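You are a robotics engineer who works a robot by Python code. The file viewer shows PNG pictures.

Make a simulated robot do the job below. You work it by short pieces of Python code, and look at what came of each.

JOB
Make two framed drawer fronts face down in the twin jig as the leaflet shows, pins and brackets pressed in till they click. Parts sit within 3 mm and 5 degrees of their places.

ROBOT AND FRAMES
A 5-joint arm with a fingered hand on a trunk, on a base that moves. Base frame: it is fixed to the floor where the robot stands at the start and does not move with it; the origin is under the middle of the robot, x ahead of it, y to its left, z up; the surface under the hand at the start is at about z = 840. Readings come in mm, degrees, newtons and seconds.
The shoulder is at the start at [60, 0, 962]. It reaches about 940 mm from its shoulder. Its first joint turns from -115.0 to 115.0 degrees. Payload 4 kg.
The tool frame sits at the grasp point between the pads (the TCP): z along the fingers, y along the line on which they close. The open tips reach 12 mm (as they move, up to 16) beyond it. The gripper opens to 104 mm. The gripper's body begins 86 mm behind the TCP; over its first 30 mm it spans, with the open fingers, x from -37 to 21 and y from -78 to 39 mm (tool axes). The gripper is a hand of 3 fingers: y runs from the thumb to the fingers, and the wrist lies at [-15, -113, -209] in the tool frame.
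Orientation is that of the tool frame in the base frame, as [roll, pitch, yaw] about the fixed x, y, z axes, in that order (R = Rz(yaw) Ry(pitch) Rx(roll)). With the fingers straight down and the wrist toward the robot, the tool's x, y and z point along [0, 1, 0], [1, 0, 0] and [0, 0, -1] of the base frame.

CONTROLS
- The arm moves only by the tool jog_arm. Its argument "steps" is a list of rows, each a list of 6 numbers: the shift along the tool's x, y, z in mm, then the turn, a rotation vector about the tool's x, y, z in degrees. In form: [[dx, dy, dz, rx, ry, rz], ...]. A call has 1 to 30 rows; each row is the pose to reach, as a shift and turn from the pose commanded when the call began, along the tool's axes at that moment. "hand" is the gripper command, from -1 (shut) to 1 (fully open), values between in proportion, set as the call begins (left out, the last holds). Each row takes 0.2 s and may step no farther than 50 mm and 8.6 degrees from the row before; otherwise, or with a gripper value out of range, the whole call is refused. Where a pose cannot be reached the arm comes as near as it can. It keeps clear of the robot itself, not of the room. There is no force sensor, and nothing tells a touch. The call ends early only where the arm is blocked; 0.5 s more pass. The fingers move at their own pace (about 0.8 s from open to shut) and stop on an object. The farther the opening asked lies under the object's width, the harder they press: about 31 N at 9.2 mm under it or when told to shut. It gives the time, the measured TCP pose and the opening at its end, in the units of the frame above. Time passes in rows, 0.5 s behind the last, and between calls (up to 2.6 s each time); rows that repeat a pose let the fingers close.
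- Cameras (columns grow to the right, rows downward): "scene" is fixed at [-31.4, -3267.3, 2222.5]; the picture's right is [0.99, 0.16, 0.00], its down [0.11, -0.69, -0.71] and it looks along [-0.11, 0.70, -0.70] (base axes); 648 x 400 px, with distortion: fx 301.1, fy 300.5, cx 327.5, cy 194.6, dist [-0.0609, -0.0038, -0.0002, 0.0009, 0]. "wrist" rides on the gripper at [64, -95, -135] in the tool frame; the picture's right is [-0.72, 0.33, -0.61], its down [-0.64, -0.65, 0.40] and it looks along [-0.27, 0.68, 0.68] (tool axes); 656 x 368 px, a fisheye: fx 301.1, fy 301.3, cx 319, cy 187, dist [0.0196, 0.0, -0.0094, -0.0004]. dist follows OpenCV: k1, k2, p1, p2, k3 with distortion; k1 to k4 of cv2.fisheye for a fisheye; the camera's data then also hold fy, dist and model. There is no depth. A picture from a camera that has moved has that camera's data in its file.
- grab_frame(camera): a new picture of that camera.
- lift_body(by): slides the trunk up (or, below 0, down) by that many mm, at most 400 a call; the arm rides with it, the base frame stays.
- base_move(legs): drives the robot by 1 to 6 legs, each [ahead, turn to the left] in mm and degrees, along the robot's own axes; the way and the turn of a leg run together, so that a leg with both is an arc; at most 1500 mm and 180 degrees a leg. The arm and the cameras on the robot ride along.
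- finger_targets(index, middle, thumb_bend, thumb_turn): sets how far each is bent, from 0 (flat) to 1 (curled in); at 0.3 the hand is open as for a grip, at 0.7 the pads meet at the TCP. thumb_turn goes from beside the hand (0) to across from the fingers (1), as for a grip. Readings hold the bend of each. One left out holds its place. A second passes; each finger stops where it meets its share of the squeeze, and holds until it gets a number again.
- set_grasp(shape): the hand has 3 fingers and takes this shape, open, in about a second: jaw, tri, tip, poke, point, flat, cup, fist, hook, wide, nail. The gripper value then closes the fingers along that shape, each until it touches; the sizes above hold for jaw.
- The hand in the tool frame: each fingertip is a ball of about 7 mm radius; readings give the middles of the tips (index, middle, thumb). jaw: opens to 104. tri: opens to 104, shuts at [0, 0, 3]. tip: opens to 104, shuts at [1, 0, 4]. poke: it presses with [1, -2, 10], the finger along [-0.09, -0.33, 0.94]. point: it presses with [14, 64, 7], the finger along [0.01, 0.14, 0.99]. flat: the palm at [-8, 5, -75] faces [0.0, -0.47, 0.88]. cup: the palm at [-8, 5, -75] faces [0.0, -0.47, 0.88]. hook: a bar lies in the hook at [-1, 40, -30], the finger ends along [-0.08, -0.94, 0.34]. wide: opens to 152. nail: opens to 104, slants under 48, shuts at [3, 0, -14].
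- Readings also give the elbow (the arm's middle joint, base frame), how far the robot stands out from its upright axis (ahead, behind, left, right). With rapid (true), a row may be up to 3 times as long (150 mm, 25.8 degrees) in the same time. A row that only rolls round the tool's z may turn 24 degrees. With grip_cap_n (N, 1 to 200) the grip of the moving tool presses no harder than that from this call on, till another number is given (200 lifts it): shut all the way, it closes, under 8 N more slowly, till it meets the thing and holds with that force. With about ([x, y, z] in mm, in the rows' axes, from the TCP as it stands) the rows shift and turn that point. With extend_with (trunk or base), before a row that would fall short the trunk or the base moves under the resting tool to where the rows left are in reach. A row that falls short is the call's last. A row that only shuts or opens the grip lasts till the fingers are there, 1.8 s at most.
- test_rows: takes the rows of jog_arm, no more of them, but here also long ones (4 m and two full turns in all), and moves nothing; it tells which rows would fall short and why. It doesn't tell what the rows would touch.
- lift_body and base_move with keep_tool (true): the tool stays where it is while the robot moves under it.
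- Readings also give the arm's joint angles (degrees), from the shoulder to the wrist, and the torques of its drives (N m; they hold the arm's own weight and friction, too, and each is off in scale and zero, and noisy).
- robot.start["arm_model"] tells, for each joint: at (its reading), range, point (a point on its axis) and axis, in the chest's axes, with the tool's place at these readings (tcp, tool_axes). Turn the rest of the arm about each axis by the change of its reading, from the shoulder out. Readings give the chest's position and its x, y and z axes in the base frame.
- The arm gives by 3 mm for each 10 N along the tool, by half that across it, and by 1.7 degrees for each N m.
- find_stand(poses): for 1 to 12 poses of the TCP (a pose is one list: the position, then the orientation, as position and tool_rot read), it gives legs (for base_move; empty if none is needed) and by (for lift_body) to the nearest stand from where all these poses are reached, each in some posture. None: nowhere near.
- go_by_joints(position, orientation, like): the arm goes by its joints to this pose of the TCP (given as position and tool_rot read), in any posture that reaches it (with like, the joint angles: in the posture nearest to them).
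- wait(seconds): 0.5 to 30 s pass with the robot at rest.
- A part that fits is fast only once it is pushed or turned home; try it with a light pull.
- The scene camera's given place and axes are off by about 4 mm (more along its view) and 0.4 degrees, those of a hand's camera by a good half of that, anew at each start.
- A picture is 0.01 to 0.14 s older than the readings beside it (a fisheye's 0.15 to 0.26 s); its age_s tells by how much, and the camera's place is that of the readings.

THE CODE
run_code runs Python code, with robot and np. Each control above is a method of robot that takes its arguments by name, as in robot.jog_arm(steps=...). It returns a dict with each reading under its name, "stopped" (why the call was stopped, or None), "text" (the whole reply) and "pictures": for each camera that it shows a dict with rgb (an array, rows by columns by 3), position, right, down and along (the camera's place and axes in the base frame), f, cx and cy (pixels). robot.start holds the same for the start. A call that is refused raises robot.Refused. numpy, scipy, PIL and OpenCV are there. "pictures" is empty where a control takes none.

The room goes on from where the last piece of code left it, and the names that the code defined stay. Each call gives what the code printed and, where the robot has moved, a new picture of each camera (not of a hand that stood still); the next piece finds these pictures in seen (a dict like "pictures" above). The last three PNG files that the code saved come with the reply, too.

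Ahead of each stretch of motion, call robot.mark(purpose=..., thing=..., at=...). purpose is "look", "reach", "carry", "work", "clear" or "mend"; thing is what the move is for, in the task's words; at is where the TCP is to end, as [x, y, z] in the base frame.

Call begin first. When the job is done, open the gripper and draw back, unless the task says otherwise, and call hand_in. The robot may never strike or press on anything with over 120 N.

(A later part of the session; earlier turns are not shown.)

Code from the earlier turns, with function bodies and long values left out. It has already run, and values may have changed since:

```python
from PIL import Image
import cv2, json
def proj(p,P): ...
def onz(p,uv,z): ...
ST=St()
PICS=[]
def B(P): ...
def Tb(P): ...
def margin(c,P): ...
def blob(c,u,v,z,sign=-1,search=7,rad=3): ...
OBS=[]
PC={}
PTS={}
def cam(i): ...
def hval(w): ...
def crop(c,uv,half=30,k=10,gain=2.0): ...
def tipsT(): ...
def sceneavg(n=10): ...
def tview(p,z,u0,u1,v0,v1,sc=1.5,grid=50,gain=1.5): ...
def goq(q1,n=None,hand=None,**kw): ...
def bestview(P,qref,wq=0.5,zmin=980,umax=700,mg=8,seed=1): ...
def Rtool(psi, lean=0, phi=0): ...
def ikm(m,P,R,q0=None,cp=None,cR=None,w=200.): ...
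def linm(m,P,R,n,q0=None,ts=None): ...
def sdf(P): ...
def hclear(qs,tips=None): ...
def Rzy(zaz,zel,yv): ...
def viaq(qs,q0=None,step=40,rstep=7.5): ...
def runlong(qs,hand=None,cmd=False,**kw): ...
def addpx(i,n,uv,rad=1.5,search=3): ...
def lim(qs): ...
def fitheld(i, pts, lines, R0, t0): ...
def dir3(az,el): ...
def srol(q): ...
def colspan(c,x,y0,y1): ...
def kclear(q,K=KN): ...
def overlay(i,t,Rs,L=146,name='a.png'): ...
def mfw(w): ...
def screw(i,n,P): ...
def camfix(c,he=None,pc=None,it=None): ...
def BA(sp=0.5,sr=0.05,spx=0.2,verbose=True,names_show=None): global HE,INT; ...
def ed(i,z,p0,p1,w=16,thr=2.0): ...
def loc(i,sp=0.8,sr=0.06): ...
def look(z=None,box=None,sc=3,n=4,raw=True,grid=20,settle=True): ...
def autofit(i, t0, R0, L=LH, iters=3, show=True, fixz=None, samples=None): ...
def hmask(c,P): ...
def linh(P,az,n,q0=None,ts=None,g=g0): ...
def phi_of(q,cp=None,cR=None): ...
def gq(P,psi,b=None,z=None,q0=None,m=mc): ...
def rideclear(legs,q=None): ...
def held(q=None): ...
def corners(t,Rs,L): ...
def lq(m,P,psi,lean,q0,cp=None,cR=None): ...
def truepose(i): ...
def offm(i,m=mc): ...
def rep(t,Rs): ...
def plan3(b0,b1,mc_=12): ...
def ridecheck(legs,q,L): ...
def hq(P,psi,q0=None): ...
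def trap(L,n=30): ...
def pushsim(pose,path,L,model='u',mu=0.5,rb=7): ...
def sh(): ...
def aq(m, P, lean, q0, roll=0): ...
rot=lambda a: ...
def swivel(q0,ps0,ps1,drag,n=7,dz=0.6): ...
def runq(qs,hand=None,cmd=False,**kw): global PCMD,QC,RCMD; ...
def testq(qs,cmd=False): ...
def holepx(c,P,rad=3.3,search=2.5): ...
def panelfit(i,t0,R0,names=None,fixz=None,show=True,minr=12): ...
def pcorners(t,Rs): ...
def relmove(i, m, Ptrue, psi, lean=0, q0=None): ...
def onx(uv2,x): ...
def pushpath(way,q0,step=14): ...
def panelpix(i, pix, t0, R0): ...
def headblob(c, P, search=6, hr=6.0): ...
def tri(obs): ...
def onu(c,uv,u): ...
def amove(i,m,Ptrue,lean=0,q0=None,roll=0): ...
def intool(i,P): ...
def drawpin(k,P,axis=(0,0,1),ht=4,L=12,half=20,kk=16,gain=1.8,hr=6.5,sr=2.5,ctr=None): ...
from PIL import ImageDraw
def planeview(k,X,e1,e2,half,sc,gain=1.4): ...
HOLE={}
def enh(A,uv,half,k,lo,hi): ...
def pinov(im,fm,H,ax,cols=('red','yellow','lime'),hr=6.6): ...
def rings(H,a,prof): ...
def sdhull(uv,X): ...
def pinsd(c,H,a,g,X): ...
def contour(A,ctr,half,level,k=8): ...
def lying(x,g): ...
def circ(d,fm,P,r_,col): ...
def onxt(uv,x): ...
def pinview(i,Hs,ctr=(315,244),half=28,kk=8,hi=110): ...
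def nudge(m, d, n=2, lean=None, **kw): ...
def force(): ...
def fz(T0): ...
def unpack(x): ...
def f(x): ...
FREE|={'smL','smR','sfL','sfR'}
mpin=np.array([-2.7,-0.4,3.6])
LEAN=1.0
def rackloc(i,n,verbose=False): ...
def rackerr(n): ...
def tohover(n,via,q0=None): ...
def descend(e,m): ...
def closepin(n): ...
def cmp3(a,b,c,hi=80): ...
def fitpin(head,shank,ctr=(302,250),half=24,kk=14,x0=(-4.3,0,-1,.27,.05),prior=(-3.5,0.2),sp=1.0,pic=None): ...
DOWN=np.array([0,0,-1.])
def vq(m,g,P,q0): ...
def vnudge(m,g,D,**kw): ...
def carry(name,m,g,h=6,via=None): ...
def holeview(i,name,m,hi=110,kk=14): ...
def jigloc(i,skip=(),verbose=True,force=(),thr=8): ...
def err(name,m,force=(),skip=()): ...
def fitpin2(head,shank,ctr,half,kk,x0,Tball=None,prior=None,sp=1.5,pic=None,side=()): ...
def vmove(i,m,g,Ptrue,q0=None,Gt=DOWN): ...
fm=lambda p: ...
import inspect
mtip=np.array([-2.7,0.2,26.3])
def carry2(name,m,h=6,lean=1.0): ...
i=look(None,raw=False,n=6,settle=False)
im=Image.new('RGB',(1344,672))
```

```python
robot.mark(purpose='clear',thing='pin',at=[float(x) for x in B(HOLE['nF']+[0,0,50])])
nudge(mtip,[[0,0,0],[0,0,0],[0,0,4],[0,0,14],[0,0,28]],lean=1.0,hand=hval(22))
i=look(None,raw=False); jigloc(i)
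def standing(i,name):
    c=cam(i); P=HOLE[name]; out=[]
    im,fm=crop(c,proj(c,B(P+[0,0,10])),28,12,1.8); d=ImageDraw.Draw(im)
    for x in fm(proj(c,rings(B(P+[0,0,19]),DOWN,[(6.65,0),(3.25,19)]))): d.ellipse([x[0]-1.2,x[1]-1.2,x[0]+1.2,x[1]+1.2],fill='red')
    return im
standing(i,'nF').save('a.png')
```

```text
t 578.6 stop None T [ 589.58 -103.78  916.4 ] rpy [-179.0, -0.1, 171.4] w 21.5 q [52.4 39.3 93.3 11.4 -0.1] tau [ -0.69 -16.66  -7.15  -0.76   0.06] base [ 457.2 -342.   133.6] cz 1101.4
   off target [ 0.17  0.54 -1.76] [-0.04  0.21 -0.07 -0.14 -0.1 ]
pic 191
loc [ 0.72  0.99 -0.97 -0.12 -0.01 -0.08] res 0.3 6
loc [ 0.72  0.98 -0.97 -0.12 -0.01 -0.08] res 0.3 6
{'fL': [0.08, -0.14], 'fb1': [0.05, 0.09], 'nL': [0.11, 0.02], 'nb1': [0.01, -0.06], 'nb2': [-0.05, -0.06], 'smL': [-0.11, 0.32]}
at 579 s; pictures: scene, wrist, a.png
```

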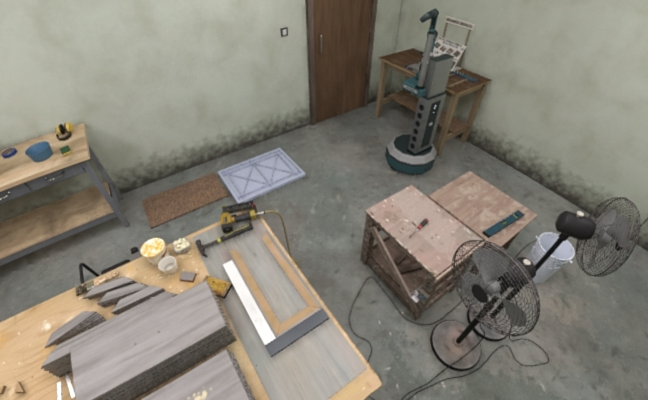

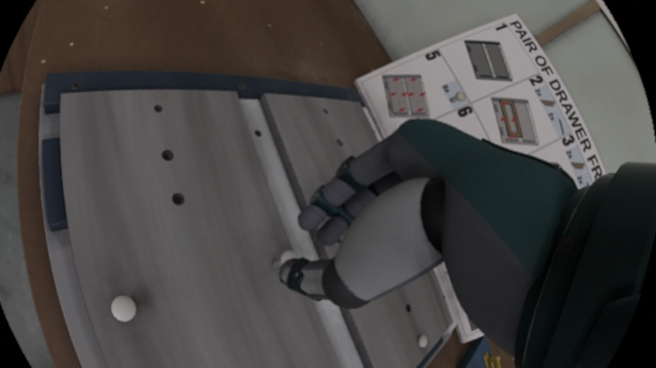

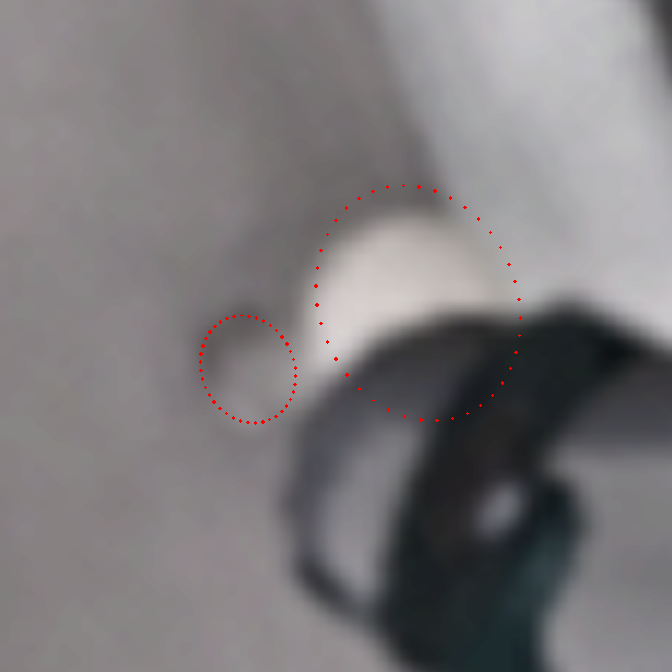

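```python
tohover(3,[np.array([770,-385,912.])])
i,e=rackerr(3)
```

```text
t 582.9 stop None T [ 823.25 -464.98  883.9 ] rpy [-179.1, -0.2, 135.8] w 20.5 q [87.8 57.2 65.4 21.3  0.1] tau [ -0.69 -20.37  -8.14  -0.76   0.05] base [ 457.2 -342.   133.6] cz 1101.4
   off target [-1.3   0.47  0.71] [-0.04 -0.37  0.63 -0.35  0.1 ]
pic 192
loc [ 0.45 -1.59  1.64  0.04  0.03 -0.16] res 0.16 3
loc [ 0.44 -1.58  1.64  0.04  0.03 -0.17] res 0.16 3
err [-1.19  0.84 12.  ] head [1.61 0.56] 42 lean 0.8 tips [  5.5  16.8   4.  -11.4  16.5   4.3   0.4 -18.2   3.3] 20.5
at 583 s; pictures: scene, wrist
```

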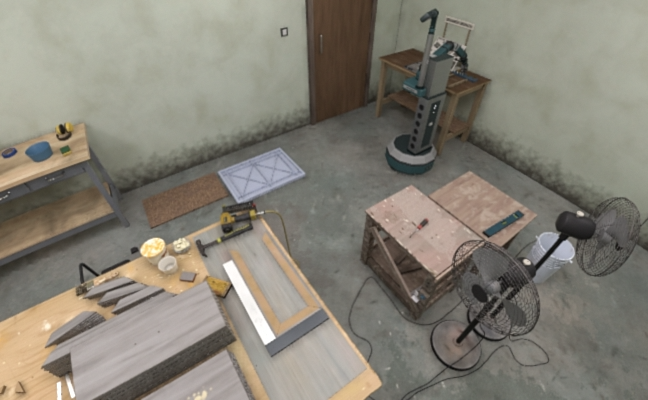

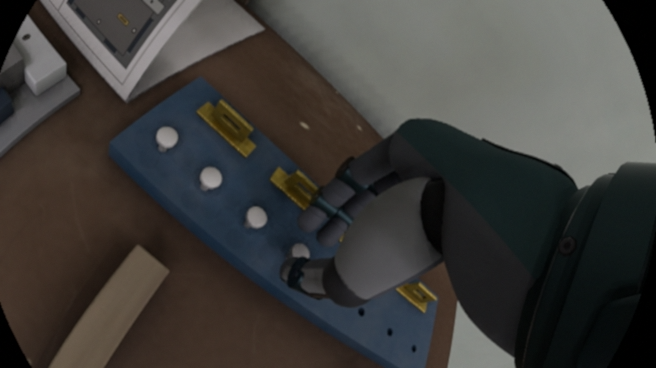

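```python
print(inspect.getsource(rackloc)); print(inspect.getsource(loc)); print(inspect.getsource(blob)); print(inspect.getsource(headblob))
descend(e-np.array([0,0.6,0]),mpin)
i,e=rackerr(3)
```

```text
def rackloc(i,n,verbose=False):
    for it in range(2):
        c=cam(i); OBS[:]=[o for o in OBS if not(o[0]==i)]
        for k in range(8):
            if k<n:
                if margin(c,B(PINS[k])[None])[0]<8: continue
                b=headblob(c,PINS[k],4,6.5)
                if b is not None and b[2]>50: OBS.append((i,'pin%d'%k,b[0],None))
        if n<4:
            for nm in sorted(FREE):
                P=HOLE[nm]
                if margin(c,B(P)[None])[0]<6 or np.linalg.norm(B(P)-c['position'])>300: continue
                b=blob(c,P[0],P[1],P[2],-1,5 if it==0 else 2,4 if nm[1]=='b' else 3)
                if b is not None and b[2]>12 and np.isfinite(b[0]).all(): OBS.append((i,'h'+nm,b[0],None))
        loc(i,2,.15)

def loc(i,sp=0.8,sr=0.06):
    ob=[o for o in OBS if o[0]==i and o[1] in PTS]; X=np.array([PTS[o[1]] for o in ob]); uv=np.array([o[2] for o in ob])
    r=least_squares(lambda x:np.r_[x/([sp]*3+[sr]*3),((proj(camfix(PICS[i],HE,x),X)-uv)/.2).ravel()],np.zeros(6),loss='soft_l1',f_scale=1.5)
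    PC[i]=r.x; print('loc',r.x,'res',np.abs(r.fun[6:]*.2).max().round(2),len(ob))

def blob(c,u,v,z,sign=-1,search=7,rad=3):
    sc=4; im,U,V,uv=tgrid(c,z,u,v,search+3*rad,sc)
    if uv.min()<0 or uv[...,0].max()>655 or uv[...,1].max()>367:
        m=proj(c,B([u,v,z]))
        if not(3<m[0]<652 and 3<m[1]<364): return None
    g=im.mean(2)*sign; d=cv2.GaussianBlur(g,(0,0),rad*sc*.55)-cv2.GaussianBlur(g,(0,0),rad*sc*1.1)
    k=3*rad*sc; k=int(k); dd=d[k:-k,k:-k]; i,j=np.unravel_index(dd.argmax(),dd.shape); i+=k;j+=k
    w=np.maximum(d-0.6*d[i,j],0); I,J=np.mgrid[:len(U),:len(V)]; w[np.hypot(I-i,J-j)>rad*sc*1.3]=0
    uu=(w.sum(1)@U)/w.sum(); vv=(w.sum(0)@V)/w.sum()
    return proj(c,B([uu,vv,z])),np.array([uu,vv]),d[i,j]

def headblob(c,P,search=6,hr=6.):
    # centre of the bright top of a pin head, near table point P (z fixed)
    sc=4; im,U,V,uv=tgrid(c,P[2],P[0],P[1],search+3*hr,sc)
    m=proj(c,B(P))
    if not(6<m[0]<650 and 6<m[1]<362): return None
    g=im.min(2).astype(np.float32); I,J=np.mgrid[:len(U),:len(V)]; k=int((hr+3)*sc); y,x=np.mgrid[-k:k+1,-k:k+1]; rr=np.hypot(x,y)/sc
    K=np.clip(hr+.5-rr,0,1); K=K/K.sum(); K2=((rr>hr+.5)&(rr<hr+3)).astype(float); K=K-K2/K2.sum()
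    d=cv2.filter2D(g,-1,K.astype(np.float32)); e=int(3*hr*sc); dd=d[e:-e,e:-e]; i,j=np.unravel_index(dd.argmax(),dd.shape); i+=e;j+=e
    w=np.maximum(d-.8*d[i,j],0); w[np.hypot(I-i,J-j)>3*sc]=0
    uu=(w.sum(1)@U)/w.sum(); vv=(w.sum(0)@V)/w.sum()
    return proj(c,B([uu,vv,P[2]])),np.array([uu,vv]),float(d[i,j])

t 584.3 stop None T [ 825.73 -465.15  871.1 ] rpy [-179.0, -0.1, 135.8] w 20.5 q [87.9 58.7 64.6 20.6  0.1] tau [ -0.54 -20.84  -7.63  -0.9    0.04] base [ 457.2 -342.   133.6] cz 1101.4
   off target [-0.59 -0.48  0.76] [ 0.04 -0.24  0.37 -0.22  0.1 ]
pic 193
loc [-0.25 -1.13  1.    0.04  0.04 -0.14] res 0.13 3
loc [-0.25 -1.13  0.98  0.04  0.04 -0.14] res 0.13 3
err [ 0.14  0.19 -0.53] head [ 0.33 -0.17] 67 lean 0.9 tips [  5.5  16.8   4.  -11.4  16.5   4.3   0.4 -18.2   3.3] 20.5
at 585 s; pictures: scene, wrist
```

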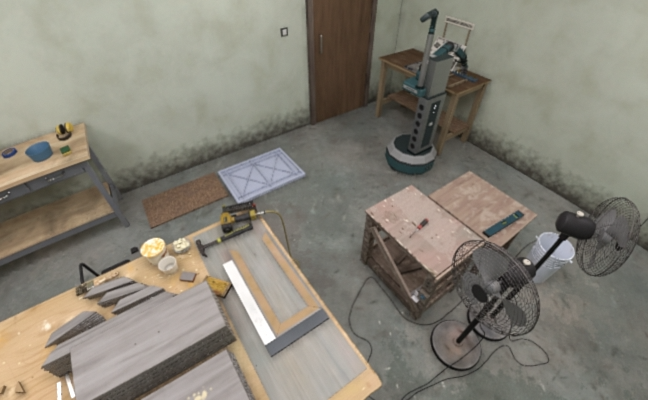

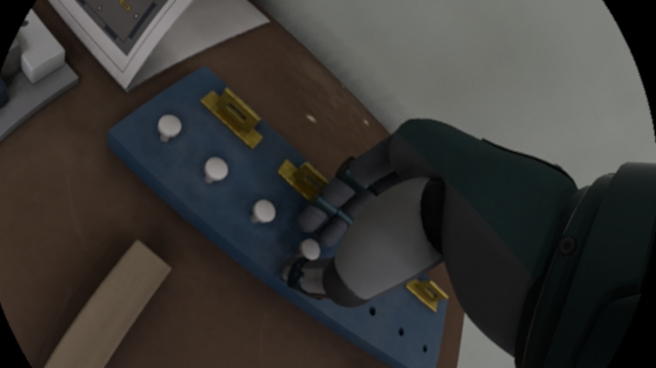

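```python
nudge(mpin,[[0,0,0.7]]*3,hand=-1,grip_cap_n=4,lean=LEAN)
i,e=rackerr(3); cmp3(146,147,i)
```

```text
t 586.2 stop None T [ 825.93 -464.23  872.1 ] rpy [-179.1, -0.1, 135.8] w 2.7 q [87.9 58.6 64.6 20.7  0.1] tau [ -0.43 -20.64  -7.29  -0.7    0.05] base [ 457.2 -342.   133.6] cz 1101.4
   off target [-0.67 -0.48  1.24] [ 0.04 -0.27  0.36 -0.17  0.1 ]
pic 194
loc [-0.45 -0.33  0.9   0.02  0.02 -0.06] res 0.09 3
loc [-0.45 -0.33  0.89  0.02  0.02 -0.06] res 0.09 3
err [0.51 0.24 0.66] head [4.45 3.61] 4 lean 0.9 tips [  5.3   6.3   3.4 -10.9   9.1   4.4   1.2 -11.6   3.7] 2.9
at 587 s; pictures: scene, wrist, a.png
```

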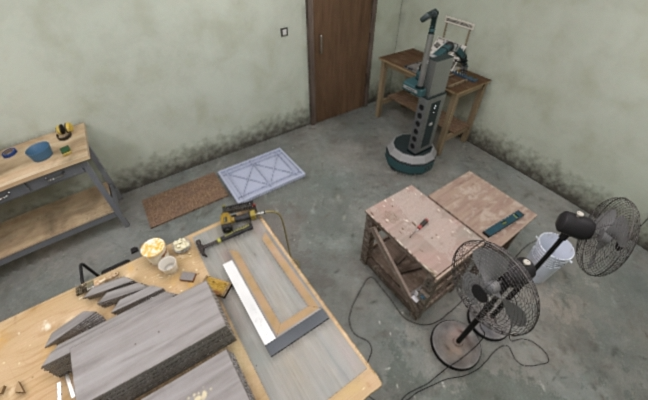

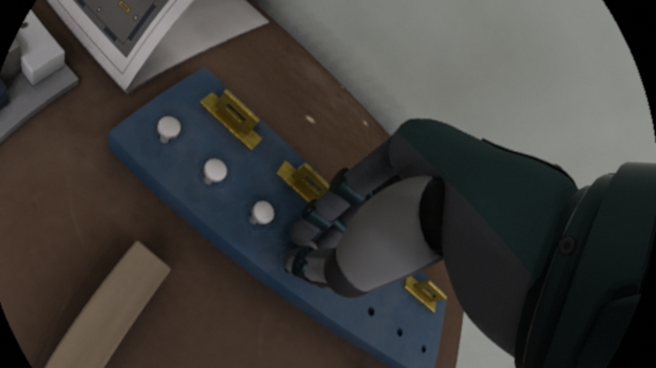

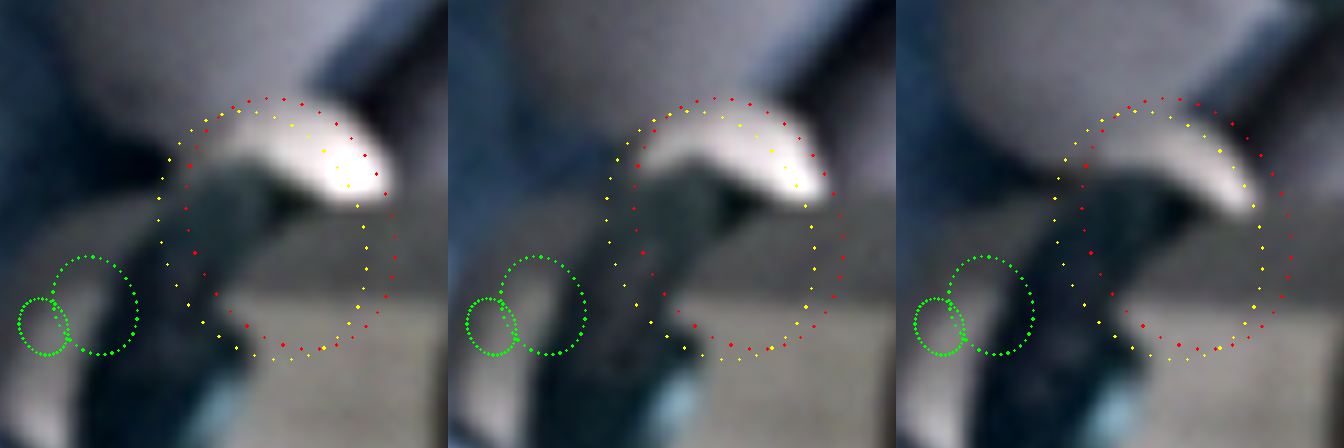

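```python
nudge(mpin,[[0,0,-1.9],[0,0,-3.8]],grip_cap_n=2.5,lean=LEAN)
i,e=rackerr(3); cmp3(146,147,i)
```

```text
t 587.6 stop None T [ 826.59 -465.84  870.6 ] rpy [-179.2, -0.1, 135.8] w 2.9 q [87.9 58.9 64.4 20.5  0.1] tau [ -0.29 -17.84  -5.44  -0.3   -0.01] base [ 457.2 -342.   133.6] cz 1101.4
   off target [-0.06 -0.46  3.25] [ 0.04 -0.34  0.21 -0.05  0.1 ]
pic 195
loc [-0.16 -0.65  1.53  0.03  0.02 -0.07] res 0.07 3
loc [-0.16 -0.64  1.52  0.03  0.02 -0.07] res 0.06 3
err [ 0.89  0.35 -0.95] head [4.48 3.18] 7 lean 0.7 tips [  5.3   6.3   3.4 -10.9   9.1   4.4   2.  -12.5   3.6] 2.8
at 588 s; pictures: scene, wrist, a.png
```

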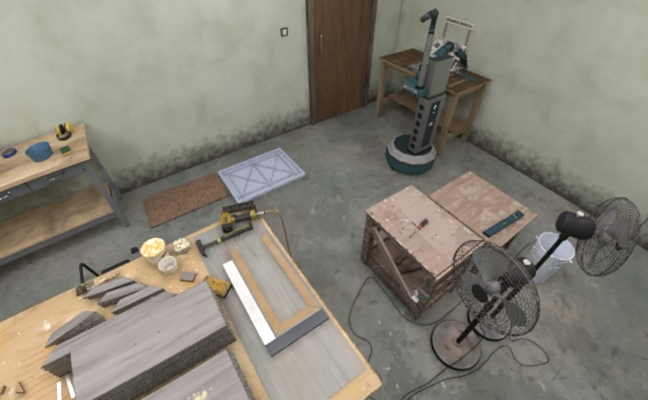

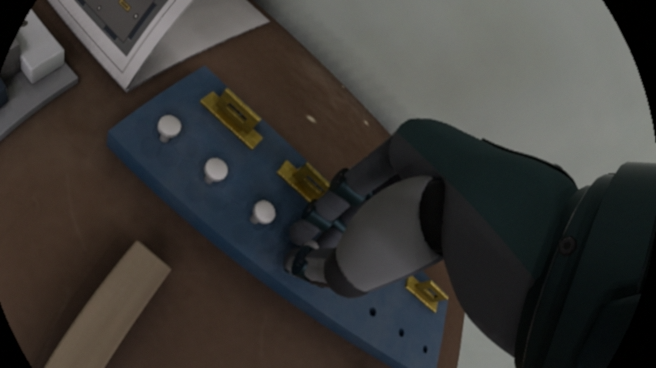

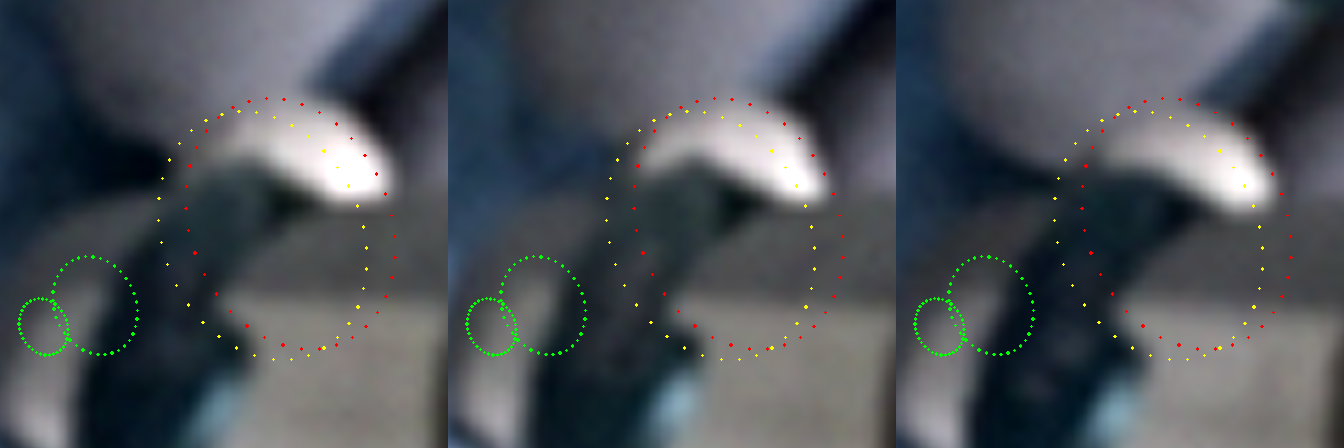

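```python
print(PICS[146].keys())
for j in [145,146,147,148,182,183,184,194,195]:
    p,R=truepose(j); print(j,Tb(p+R@mpin).round(2),PICS[j].get('tips'),PICS[j].get('w'))
cmp3(146,183,195)
```

```text
dict_keys(['position', 'right', 'down', 'along', 'f', 'cx', 'cy', 'fy', 'dist', 'model', 'age_s', 'rgb', 'tp', 'tR', 'q', 'base', 'tips'])
145 [ 824.71 -577.1   869.8 ] [[  5.5   7.1   3.3]
 [-11.4   9.9   4.8]
 [  0.  -10.8   2.5]] None
146 [ 824.84 -576.43  867.79] [[  5.5   7.1   3.3]
 [-11.2   9.2   4.5]
 [  0.  -10.8   2.5]] None
147 [ 824.5  -575.74  874.54] [[  6.2   8.3   3.2]
 [-11.1   9.5   4.6]
 [  0.  -10.8   2.5]] None
148 [ 824.53 -576.62  899.63] [[  6.2   8.3   3.2]
 [-11.1   9.5   4.6]
 [  0.  -10.8   2.5]] None
182 [ 824.57 -504.79  870.44] [[  6.1   7.1   3.4]
 [-11.    9.3   3.7]
 [  1.  -10.4   3.3]] None
183 [ 824.98 -504.36  868.17] [[  5.6   6.6   3.5]
 [-11.    9.3   3.7]
 [  0.1 -11.    3.2]] None
184 [ 823.91 -503.19  875.25] [[  5.6   7.    4.3]
 [-11.    9.3   3.7]
 [  0.1 -11.    3.2]] None
194 [ 825.01 -467.76  870.36] [[  5.3   6.3   3.4]
 [-10.9   9.1   4.4]
 [  1.2 -11.6   3.7]] None
195 [ 825.39 -467.65  868.75] [[  5.3   6.3   3.4]
 [-10.9   9.1   4.4]
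 [  2.  -12.5   3.6]] None
at 588 s; pictures: a.png
```

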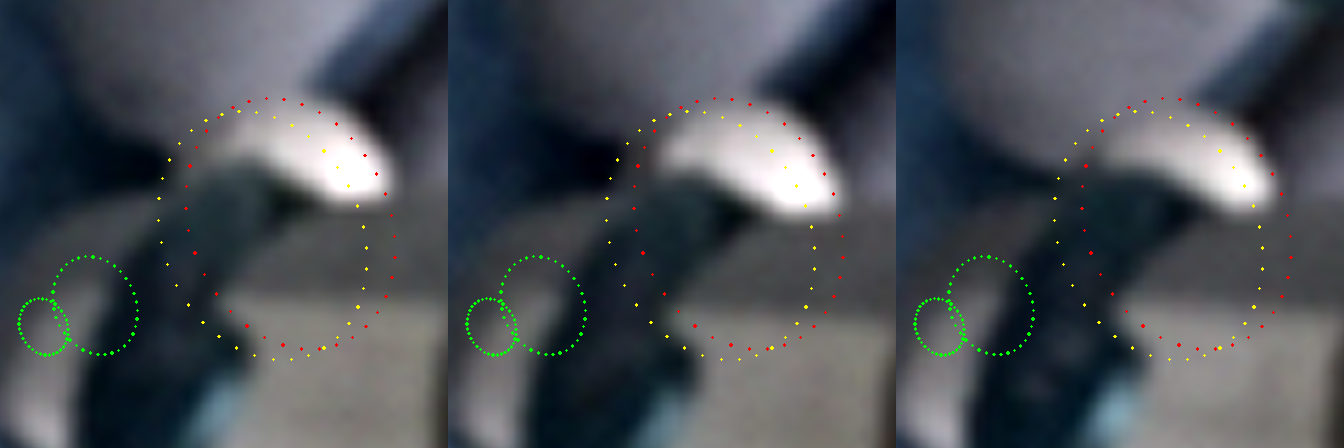

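```python
nudge(mpin,[[-0.3,0,-1.2]],grip_cap_n=2.5,lean=LEAN)
i,e=rackerr(3); cmp3(146,183,i)
```

```text
t 588.5 stop None T [ 826.51 -465.21  870.9 ] rpy [-179.2, -0.1, 135.8] w 2.8 q [87.9 58.9 64.5 20.4  0. ] tau [ -0.29 -17.16  -5.55  -0.31   0.01] base [ 457.2 -342.   133.6] cz 1101.4
   off target [ 0.22 -0.57  3.68] [ 0.04 -0.41  0.24 -0.04  0.  ]
pic 196
loc [-0.04  0.28  0.03  0.01  0.   -0.04] res 0.12 3
loc [-0.04  0.27  0.03  0.01  0.   -0.04] res 0.12 3
err [ 0.51 -0.52 -1.54] head [4.35 2.06] 9 lean 0.7 tips [  5.3   6.3   3.4 -10.9   9.1   4.4   2.  -12.5   3.6] 2.8
at 589 s; pictures: scene, wrist, a.png
```

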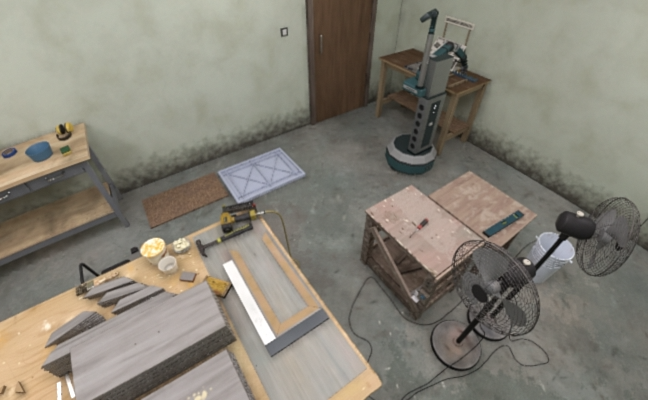

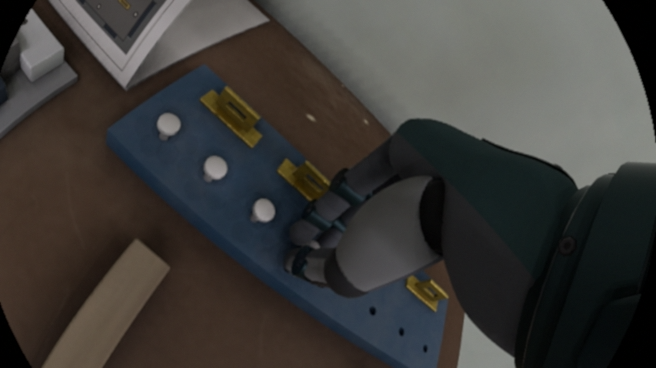

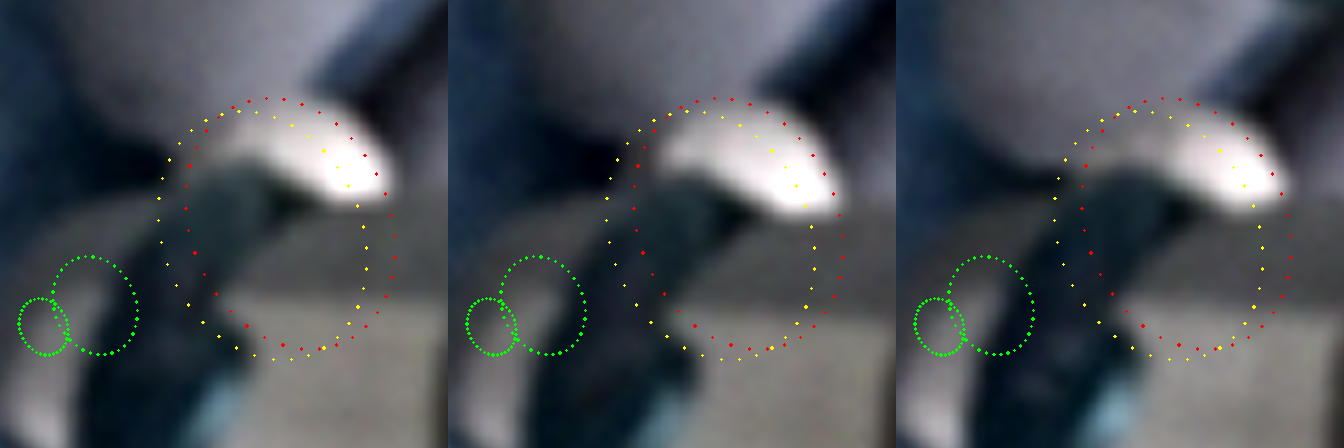

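```python
robot.mark(purpose='carry',thing='pin',at=[float(x) for x in B(HOLE['nL']+[0,0,18])])
nudge(mpin,[[0,0,3],[0,0,6.5],[0,0,10.5]],grip_cap_n=4,lean=LEAN)
i,e=rackerr(3); cmp3(147,184,i)
```

```text
t 590.2 stop None T [ 825.23 -465.09  878.8 ] rpy [-179.1, -0.1, 135.8] w 2.6 q [87.9 57.9 64.9 21.1  0.1] tau [ -0.58 -20.84  -7.68  -0.71   0.08] base [ 457.2 -342.   133.6] cz 1101.4
   off target [-0.66 -0.42  1.34] [ 0.04 -0.39  0.52 -0.23  0.1 ]
pic 197
loc [ 0.88 -0.17  0.42  0.01 -0.   -0.06] res 0.13 3
loc [ 0.88 -0.17  0.41  0.01 -0.   -0.06] res 0.13 3
err [-0.07  0.37  6.64] head [-3.32 -4.72] -3 lean 0.8 tips [  5.3   6.3   3.4 -10.8   9.    5.    1.5 -10.8   2.6] 2.6
at 591 s; pictures: scene, wrist, a.png
```

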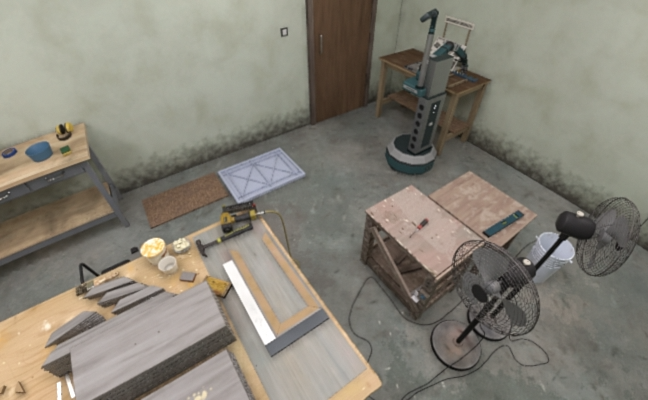

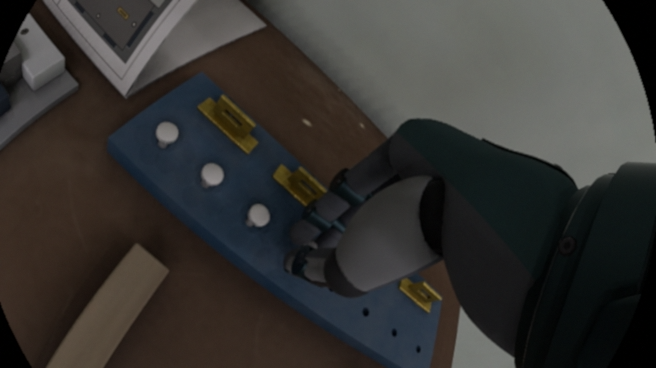

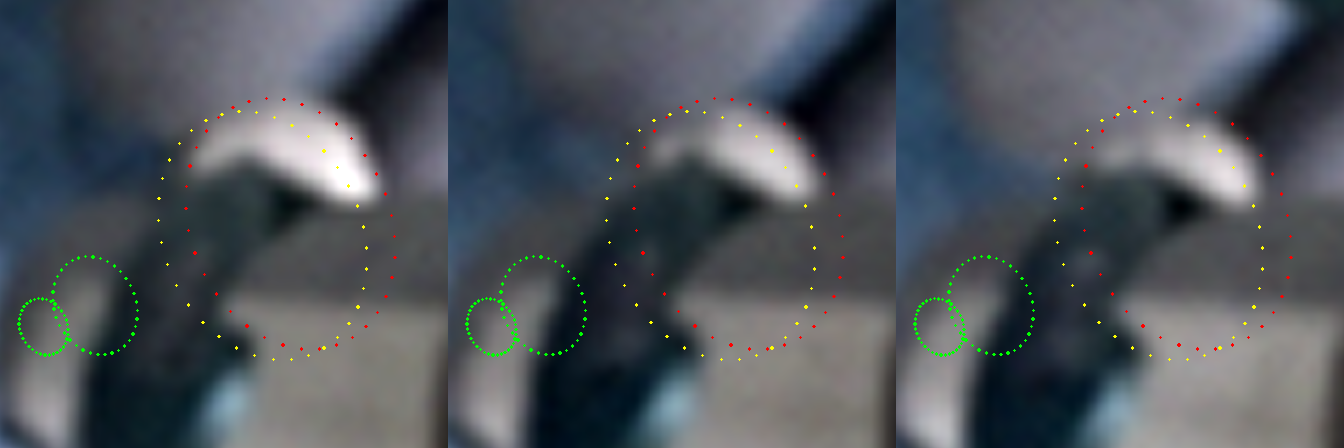

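```python
nudge(mpin,[[0,0,7],[0,0,15],[0,0,24]],lean=LEAN)
i=look(None,raw=False); cmp3(148,185,i); print(i,ST.w,ST.tips)
```

```text
t 591.7 stop None T [ 825.33 -466.71  903.1 ] rpy [-179.1, -0.1, 135.7] w 2.6 q [87.9 55.9 64.7 23.3  0. ] tau [ -0.69 -20.33  -8.02  -0.74   0.07] base [ 457.2 -342.   133.6] cz 1101.4
   off target [-0.49 -0.54  0.7 ] [ 0.04 -0.18  0.26 -0.17  0.  ]
pic 198
198 2.6 [[  5.3   6.3   3.4]
 [-10.8   9.    5. ]
 [  1.5 -10.8   2.6]]
at 592 s; pictures: scene, wrist, a.png
```

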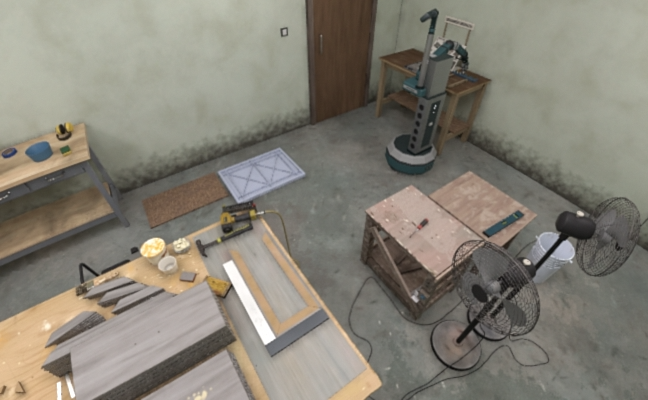

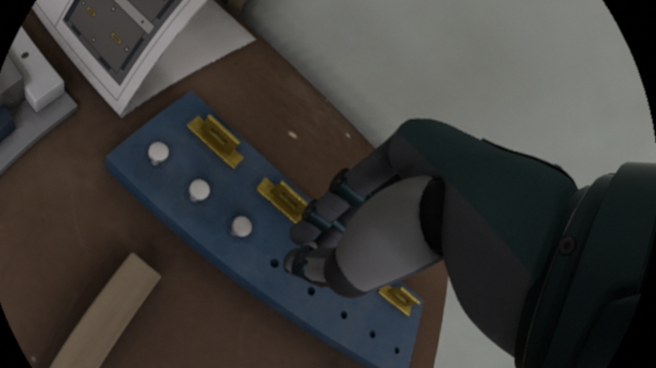

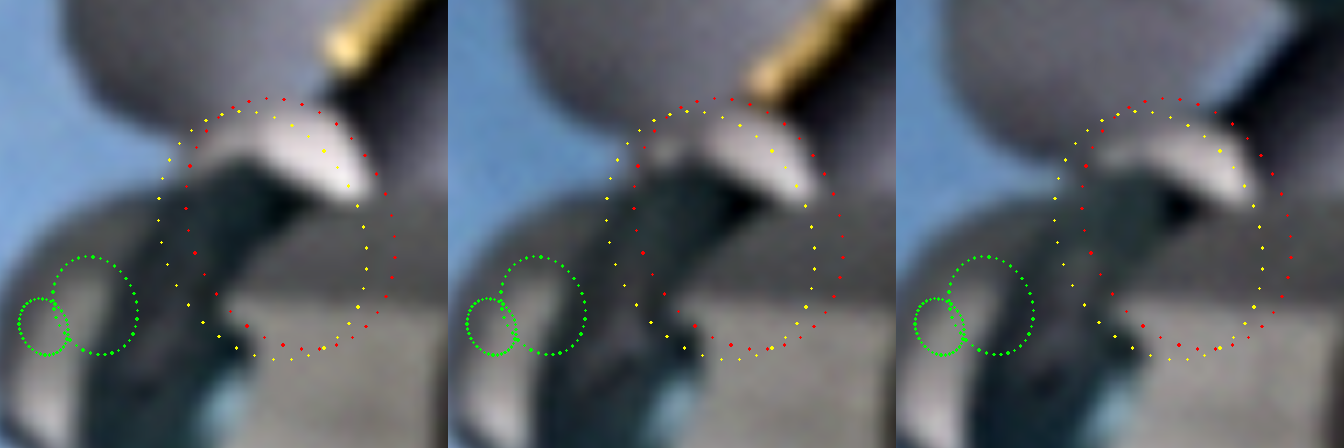

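```python
mtip=np.array([-2.7,0.0,26.8])
carry2('nL',mtip)
i,e=err('nL',mtip,skip=('nL',)); cmp3(187,198,i)
```

```text
t 596.3 stop None T [534.56  29.56 904.9 ] rpy [-179.0, 0.0, -177.3] w 2.4 q [40.8 48.1 79.1 16.6  0. ] tau [ -0.27 -18.92  -7.72  -0.74   0.03] base [ 457.2 -342.   133.6] cz 1101.4
   off target [-1.99  1.2   0.79] [-0.18 -0.2   0.29 -0.29  0.  ]
pic 199
Traceback (most recent call last):
  File "code249", line 10, in jigloc
    loc(i,2,.15)
    ~~~^^^^^^^^^
  File "code77", line 10, in loc
    r=least_squares(lambda x:np.r_[x/([sp]*3+[sr]*3),((proj(camfix(PICS[i],HE,x),X)-uv)/.2).ravel()],np.zeros(6),loss='soft_l1',f_scale=1.5)
  File "code77", line 10, in <lambda>
    r=least_squares(lambda x:np.r_[x/([sp]*3+[sr]*3),((proj(camfix(PICS[i],HE,x),X)-uv)/.2).ravel()],np.zeros(6),loss='soft_l1',f_scale=1.5)
                                                       ~~~~^^^^^^^^^^^^^^^^^^^^^^^^
  File "code2", line 25, in proj
    return np.stack([u,v],-1).reshape(sh+(2,))
           ~~~~~~~~~~~~~~~~~~~~~~~~~~^^^^^^^^^
ValueError: cannot reshape array of size 0 into shape (2,)
at 597 s; pictures: scene, wrist
```

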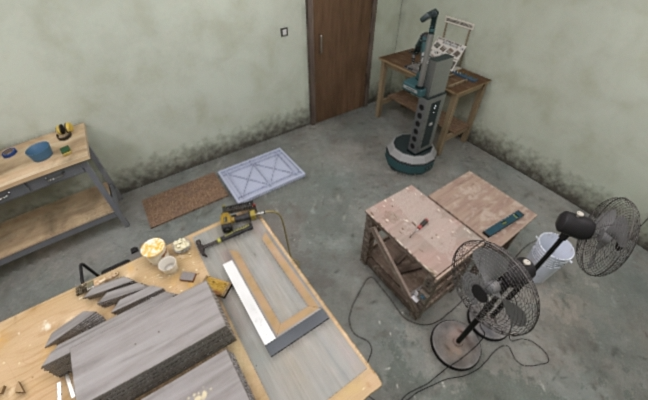

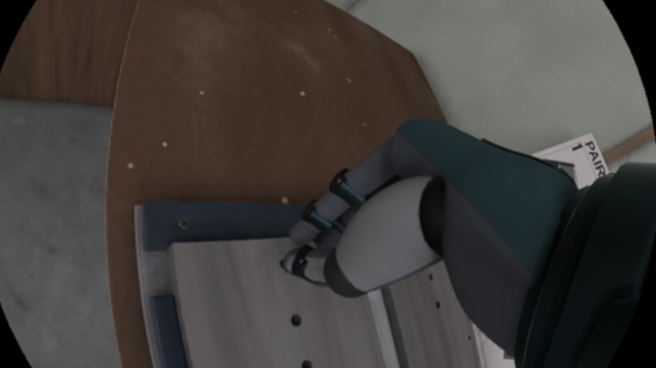

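```python
i=199
print({k:PTS[k] for k in PTS if k.startswith('h')})
for j in (186,187,189,191):
    print(j,Tb(onz(cam(j),[[72,76]],868)) if False else '')
jigloc(i,skip=('nL',),force=('nb1','fb1','fb2'))
p,R=truepose(i); print(Tb(p+R@mtip)-HOLE['nL'])
cmp3(187,198,i)
```

```text
{'hnL': array([369.77, 391.38, 871.17]), 'hnR': array([550.85, 204.81, 871.17]), 'hnF': array([499.77, 336.4 , 871.17]), 'hnN': array([420.84, 259.79, 871.17]), 'hnb1': array([396.93, 363.4 , 871.17]), 'hnb2': array([419.22, 340.44, 871.17]), 'hnb3': array([501.4 , 255.76, 871.17]), 'hnb4': array([523.69, 232.8 , 871.17]), 'hfL': array([496.53, 513.83, 871.35]), 'hfR': array([677.64, 327.27, 871.35]), 'hfF': array([626.55, 458.86, 871.35]), 'hfN': array([547.62, 382.24, 871.35]), 'hfb1': array([523.7 , 485.84, 871.35]), 'hfb2': array([545.99, 462.88, 871.35]), 'hfb3': array([628.18, 378.22, 871.35]), 'hfb4': array([650.47, 355.26, 871.35]), 'hsmL': array([447.45, 438.51, 861.3 ]), 'hsmR': array([607.57, 273.59, 861.28]), 'hsfL': array([573.55, 561.34, 860.93]), 'hsfR': array([733.54, 395.69, 861.65])}
186 
187 
189 
191 
loc [ 0.56 -0.05  0.28  0.   -0.01 -0.  ] res 0.0 1
loc [ 0.56 -0.05  0.28  0.   -0.01 -0.  ] res 0.0 1
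{'nb1': [-0.0, 0.0]}
[-0.58  2.74  7.87]
at 597 s; pictures: a.png
```

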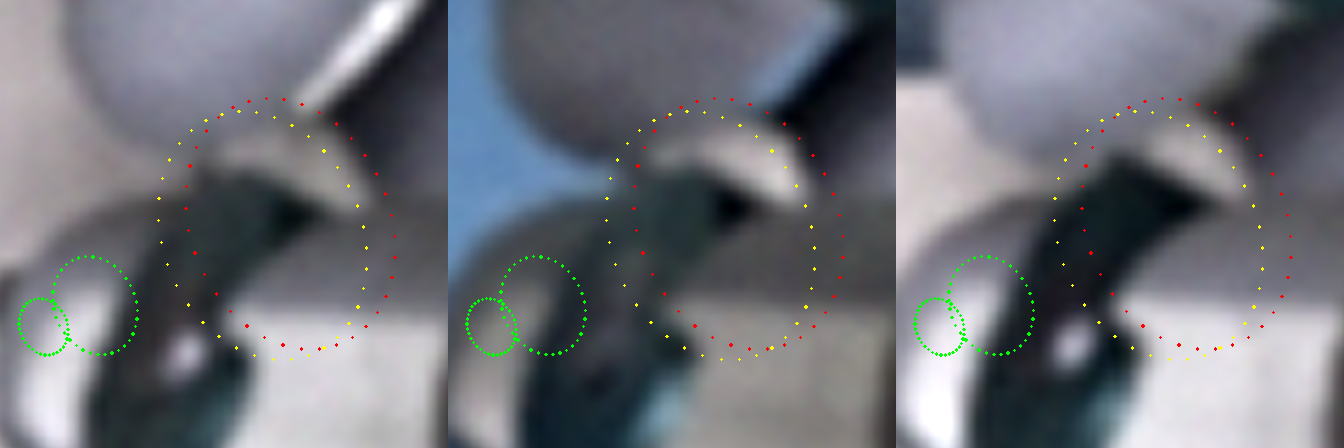

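```python
print(ST.tips)
X=onz(cam(199),[184,223],861); print(X, Tb(X))
X=np.array(X).ravel()
```

```text
[[  5.3   6.3   3.4]
 [-10.8   9.    5. ]
 [  1.5 -10.8   2.6]]
[[301.96 372.3  861.  ]] [[475.83  58.05 861.  ]]
at 597 s; pictures: none, as the robot has not moved
```

```python
obs=[]
for j in range(len(PICS)):
    if j not in PC or j==199 or j<140: continue
    c=cam(j); P=np.array([475.8,58.0,861])
    if margin(c,B(P)[None])[0]<6 or np.linalg.norm(B(P)-c['position'])>330: continue
    b=blob(c,P[0],P[1],P[2],-1,3,2.5)
    if b is not None: print(j,b[1].round(2),round(b[2],1),b[0].round(1)); obs.append((c,b[0]))
c=cam(199)
for n in ('fb1','fb2','nb2','nL','fN','fL'):
    P=HOLE[n]; b=blob(c,P[0],P[1],P[2],-1,3,4 if n[1]=='b' else 3); print(n,np.linalg.norm(B(P)-c['position']).round(),None if b is None else (b[1]-P[:2],b[2],b[0]))
print(blob(c,475.8,58,861,-1,3,2.5))
im=Image.new('RGB',(1344,672)); im.paste(enh(PICS[199]['rgb'],(184,223),14,24,5,70),(0,0)); im.paste(enh(PICS[199]['rgb'],(295,255),28,12,5,100),(672,0)); im.save('a.png')
```

```text
169 [477.81  56.76] 7.1 [283.4  68.7]
170 [477.87  57.04] 6.6 [286.8  65. ]
171 [478.25  57.98] 5.8 [295.   61.5]
172 [478.2   57.95] 5.9 [294.9  61.5]
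173 [472.52  58.91] 4.4 [288.6  78. ]
174 [472.55  58.9 ] 4.2 [288.6  78. ]
175 [473.05  60.9 ] 4.6 [293.5  76.1]
176 [474.28  59.36] 4.1 [296.7  75. ]
177 [473.07  58.95] 4.2 [296.8  76.2]
178 [473.97  60.87] 3.5 [295.8  75.5]
186 [478.99  53.86] 5.1 [74.5 77.8]
187 [479.09  54.21] 5.7 [77.8 72.9]
188 [479.24  54.51] 6.9 [78.7 68.3]
189 [478.94  54.73] 7.8 [78.9 61.5]
191 [476.73  58.12] 4.2 [75.5 84.7]
fb1 337.0 (array([ 1.37, -0.15]), np.float32(16.386497), array([430.39, 276.76]))
fb2 340.0 (array([1.32, 0.09]), np.float32(20.563908), array([437.62, 304.6 ]))
nb2 212.0 None
nL 207.0 (array([-0.83,  0.82]), np.float32(16.725712), array([281.93, 263.19]))
fN 310.0 None
fL 337.0 (array([-5.14,  3.64]), np.float32(-0.22653961), array([416.8 , 239.83]))
(array([184.65, 222.34]), array([476.31,  58.49]), np.float32(3.557682))
at 597 s; pictures: a.png
```

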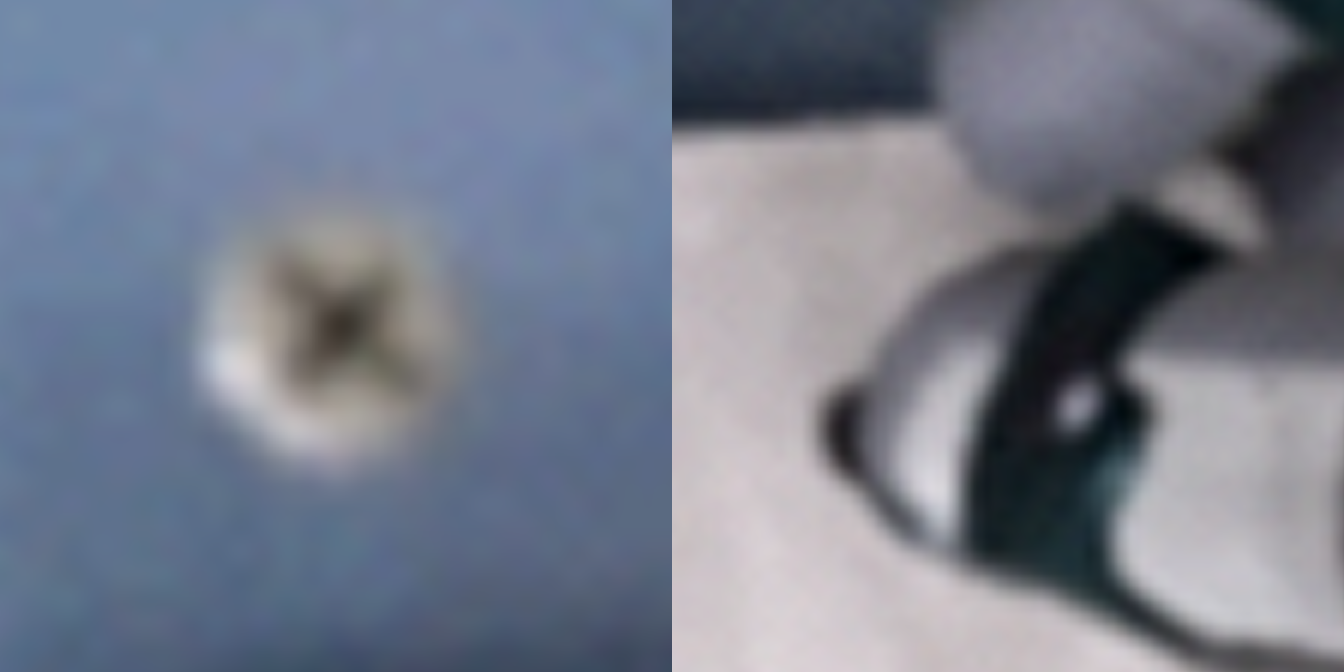

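```python
js=[169,171,173,177,186,187,189,191]
im=Image.new('RGB',(1344,672)); ctrs=[]
for k,j in enumerate(js):
    uv=np.round(proj(cam(j),B([475.8,58,861]))).astype(int); ctrs.append(uv); im.paste(enh(PICS[j]['rgb'],tuple(uv),7,24,5,60),(336*(k%4),336*(k//4)))
im.save('a.png'); print(ctrs)
```

```text
[array([282,  67]), array([293,  60]), array([290,  81]), array([298,  79]), array([71, 74]), array([74, 69]), array([75, 58]), array([74, 85])]
at 597 s; pictures: a.png
```

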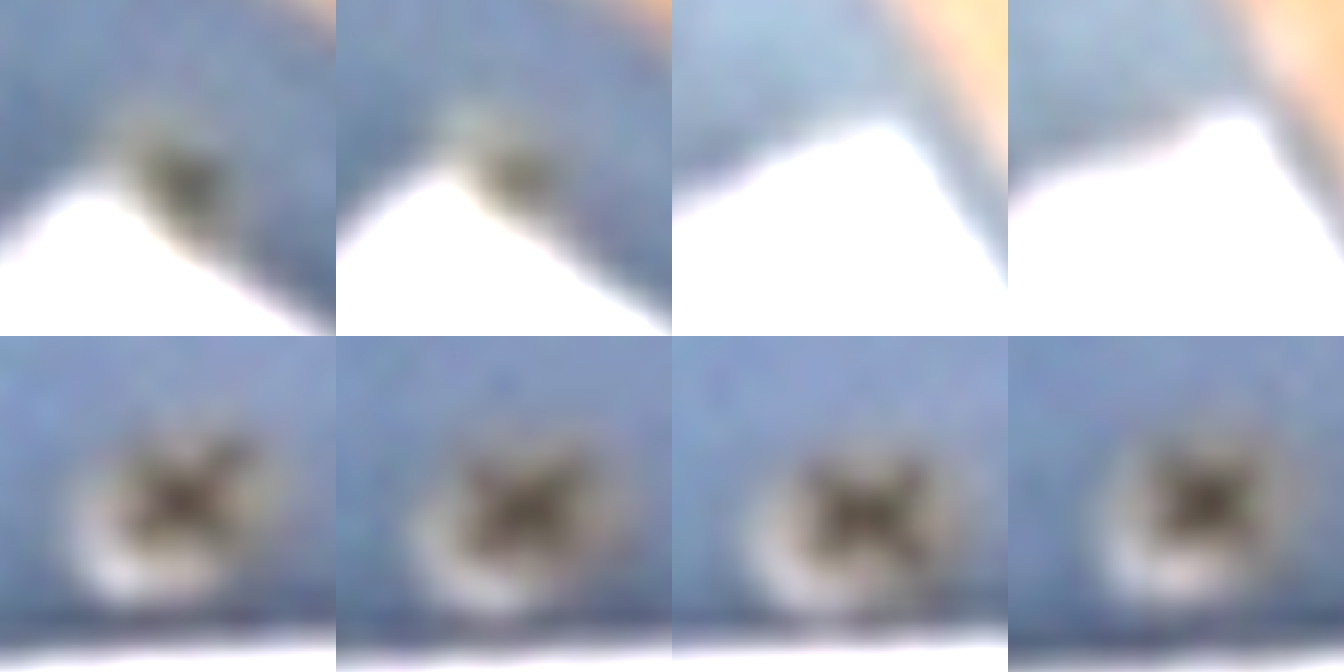

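```python
pp={169:(185,182),171:(522-336,175),186:(183,500-336),187:(522-336,510-336),189:(865-672,515-336),191:(1205-1008,500-336)}
ob=[(cam(j),ctrs[js.index(j)]-7+(np.array(pp[j])+.5)/24) for j in pp]
X,res=tri(ob); print(Tb(X),res); PTS['hsnL']=X
def cross(i,nm,r=2):
    # darkest spot of a screw's cross
    c=cam(i); uv=proj(c,PTS[nm]); g=cv2.GaussianBlur(np.array(enh(PICS[i]['rgb'],uv,8,8,0,255),np.float32).mean(2),(0,0),5)-cv2.GaussianBlur(np.array(enh(PICS[i]['rgb'],uv,8,8,0,255),np.float32).mean(2),(0,0),14)
    s=g[64-r*8-8:64+r*8+8,64-r*8-8:64+r*8+8]; a,b=np.unravel_index(s.argmin(),s.shape)
    return uv+(np.array([b,a])-r*8-8+.5)/8
def jigloc(i,skip=(),verbose=True,force=(),thr=8,dmax=345,scr=False):
    for it in range(2):
        c=cam(i); OBS[:]=[o for o in OBS if not(o[0]==i)]; out={}
        for n in sorted(FREE):
            P=HOLE[n]
            if n in skip or (margin(c,B(P)[None])[0]<3 and n not in force): continue
            if np.linalg.norm(B(P)-c['position'])>dmax: continue
            b=blob(c,P[0],P[1],P[2],-1,4 if it==0 else 2,4 if n[1]=='b' else 3)
            if b is not None and b[2]>thr and np.isfinite(b[0]).all(): OBS.append((i,'h'+n,b[0],None)); out[n]=(b[1]-P[:2]).round(2).tolist()
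        if 'snL' in force: uv=cross(i,'hsnL'); OBS.append((i,'hsnL',uv,None)); out['snL']=uv.round(1).tolist()
        loc(i,2,.15)
    if verbose: print(out)
    return out
FL=('nb1','fb1','fb2','snL')
jigloc(199,skip=('nL',),force=FL); p,R=truepose(199); print(Tb(p+R@mtip)-HOLE['nL'])
```

```text
[476.6   57.58 861.29] [np.float64(0.4), np.float64(0.4), np.float64(0.1), np.float64(0.0), np.float64(0.1), np.float64(0.2)]
loc [ 1.34  0.56 -1.37  0.03 -0.04 -0.04] res 0.24 4
loc [ 1.34  0.55 -1.3   0.03 -0.03 -0.04] res 0.24 4
{'fb1': [0.01, -0.27], 'fb2': [-0.07, 0.24], 'nb1': [0.06, 0.0], 'snL': [184.1, 222.7]}
[0.5  2.59 6.36]
at 597 s; pictures: none, as the robot has not moved
```

```python
nudge(mtip,[[-.5,-2.4,-2.5],[-.5,-2.4,-5]],lean=1.0)
i,e=err('nL',mtip,skip=('nL',),force=FL); cmp3(187,199,i)
```

```text
t 597.4 stop None T [536.8   26.84 899.6 ] rpy [-179.0, 0.1, -177.3] w 2.4 q [41.  48.3 79.6 16.  -0.1] tau [ -0.82 -19.02  -7.43  -0.88   0.1 ] base [ 457.2 -342.   133.6] cz 1101.4
   off target [-0.64  0.54  0.88] [-0.08 -0.14  0.11 -0.07 -0.1 ]
pic 200
loc [ 1.19  2.1  -2.07  0.03 -0.01  0.06] res 0.41 4
loc [ 1.19  2.09 -2.14  0.04 -0.02  0.07] res 0.39 4
{'fb1': [0.06, 0.22], 'fb2': [-0.19, -0.4], 'nb1': [0.05, 0.02], 'snL': [186.2, 216.6]}
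err [0.14 0.13 1.77] tips [  5.3   6.3   3.4 -10.8   9.    5.    1.5 -10.8   2.6] 2.4
at 598 s; pictures: scene, wrist, a.png
```

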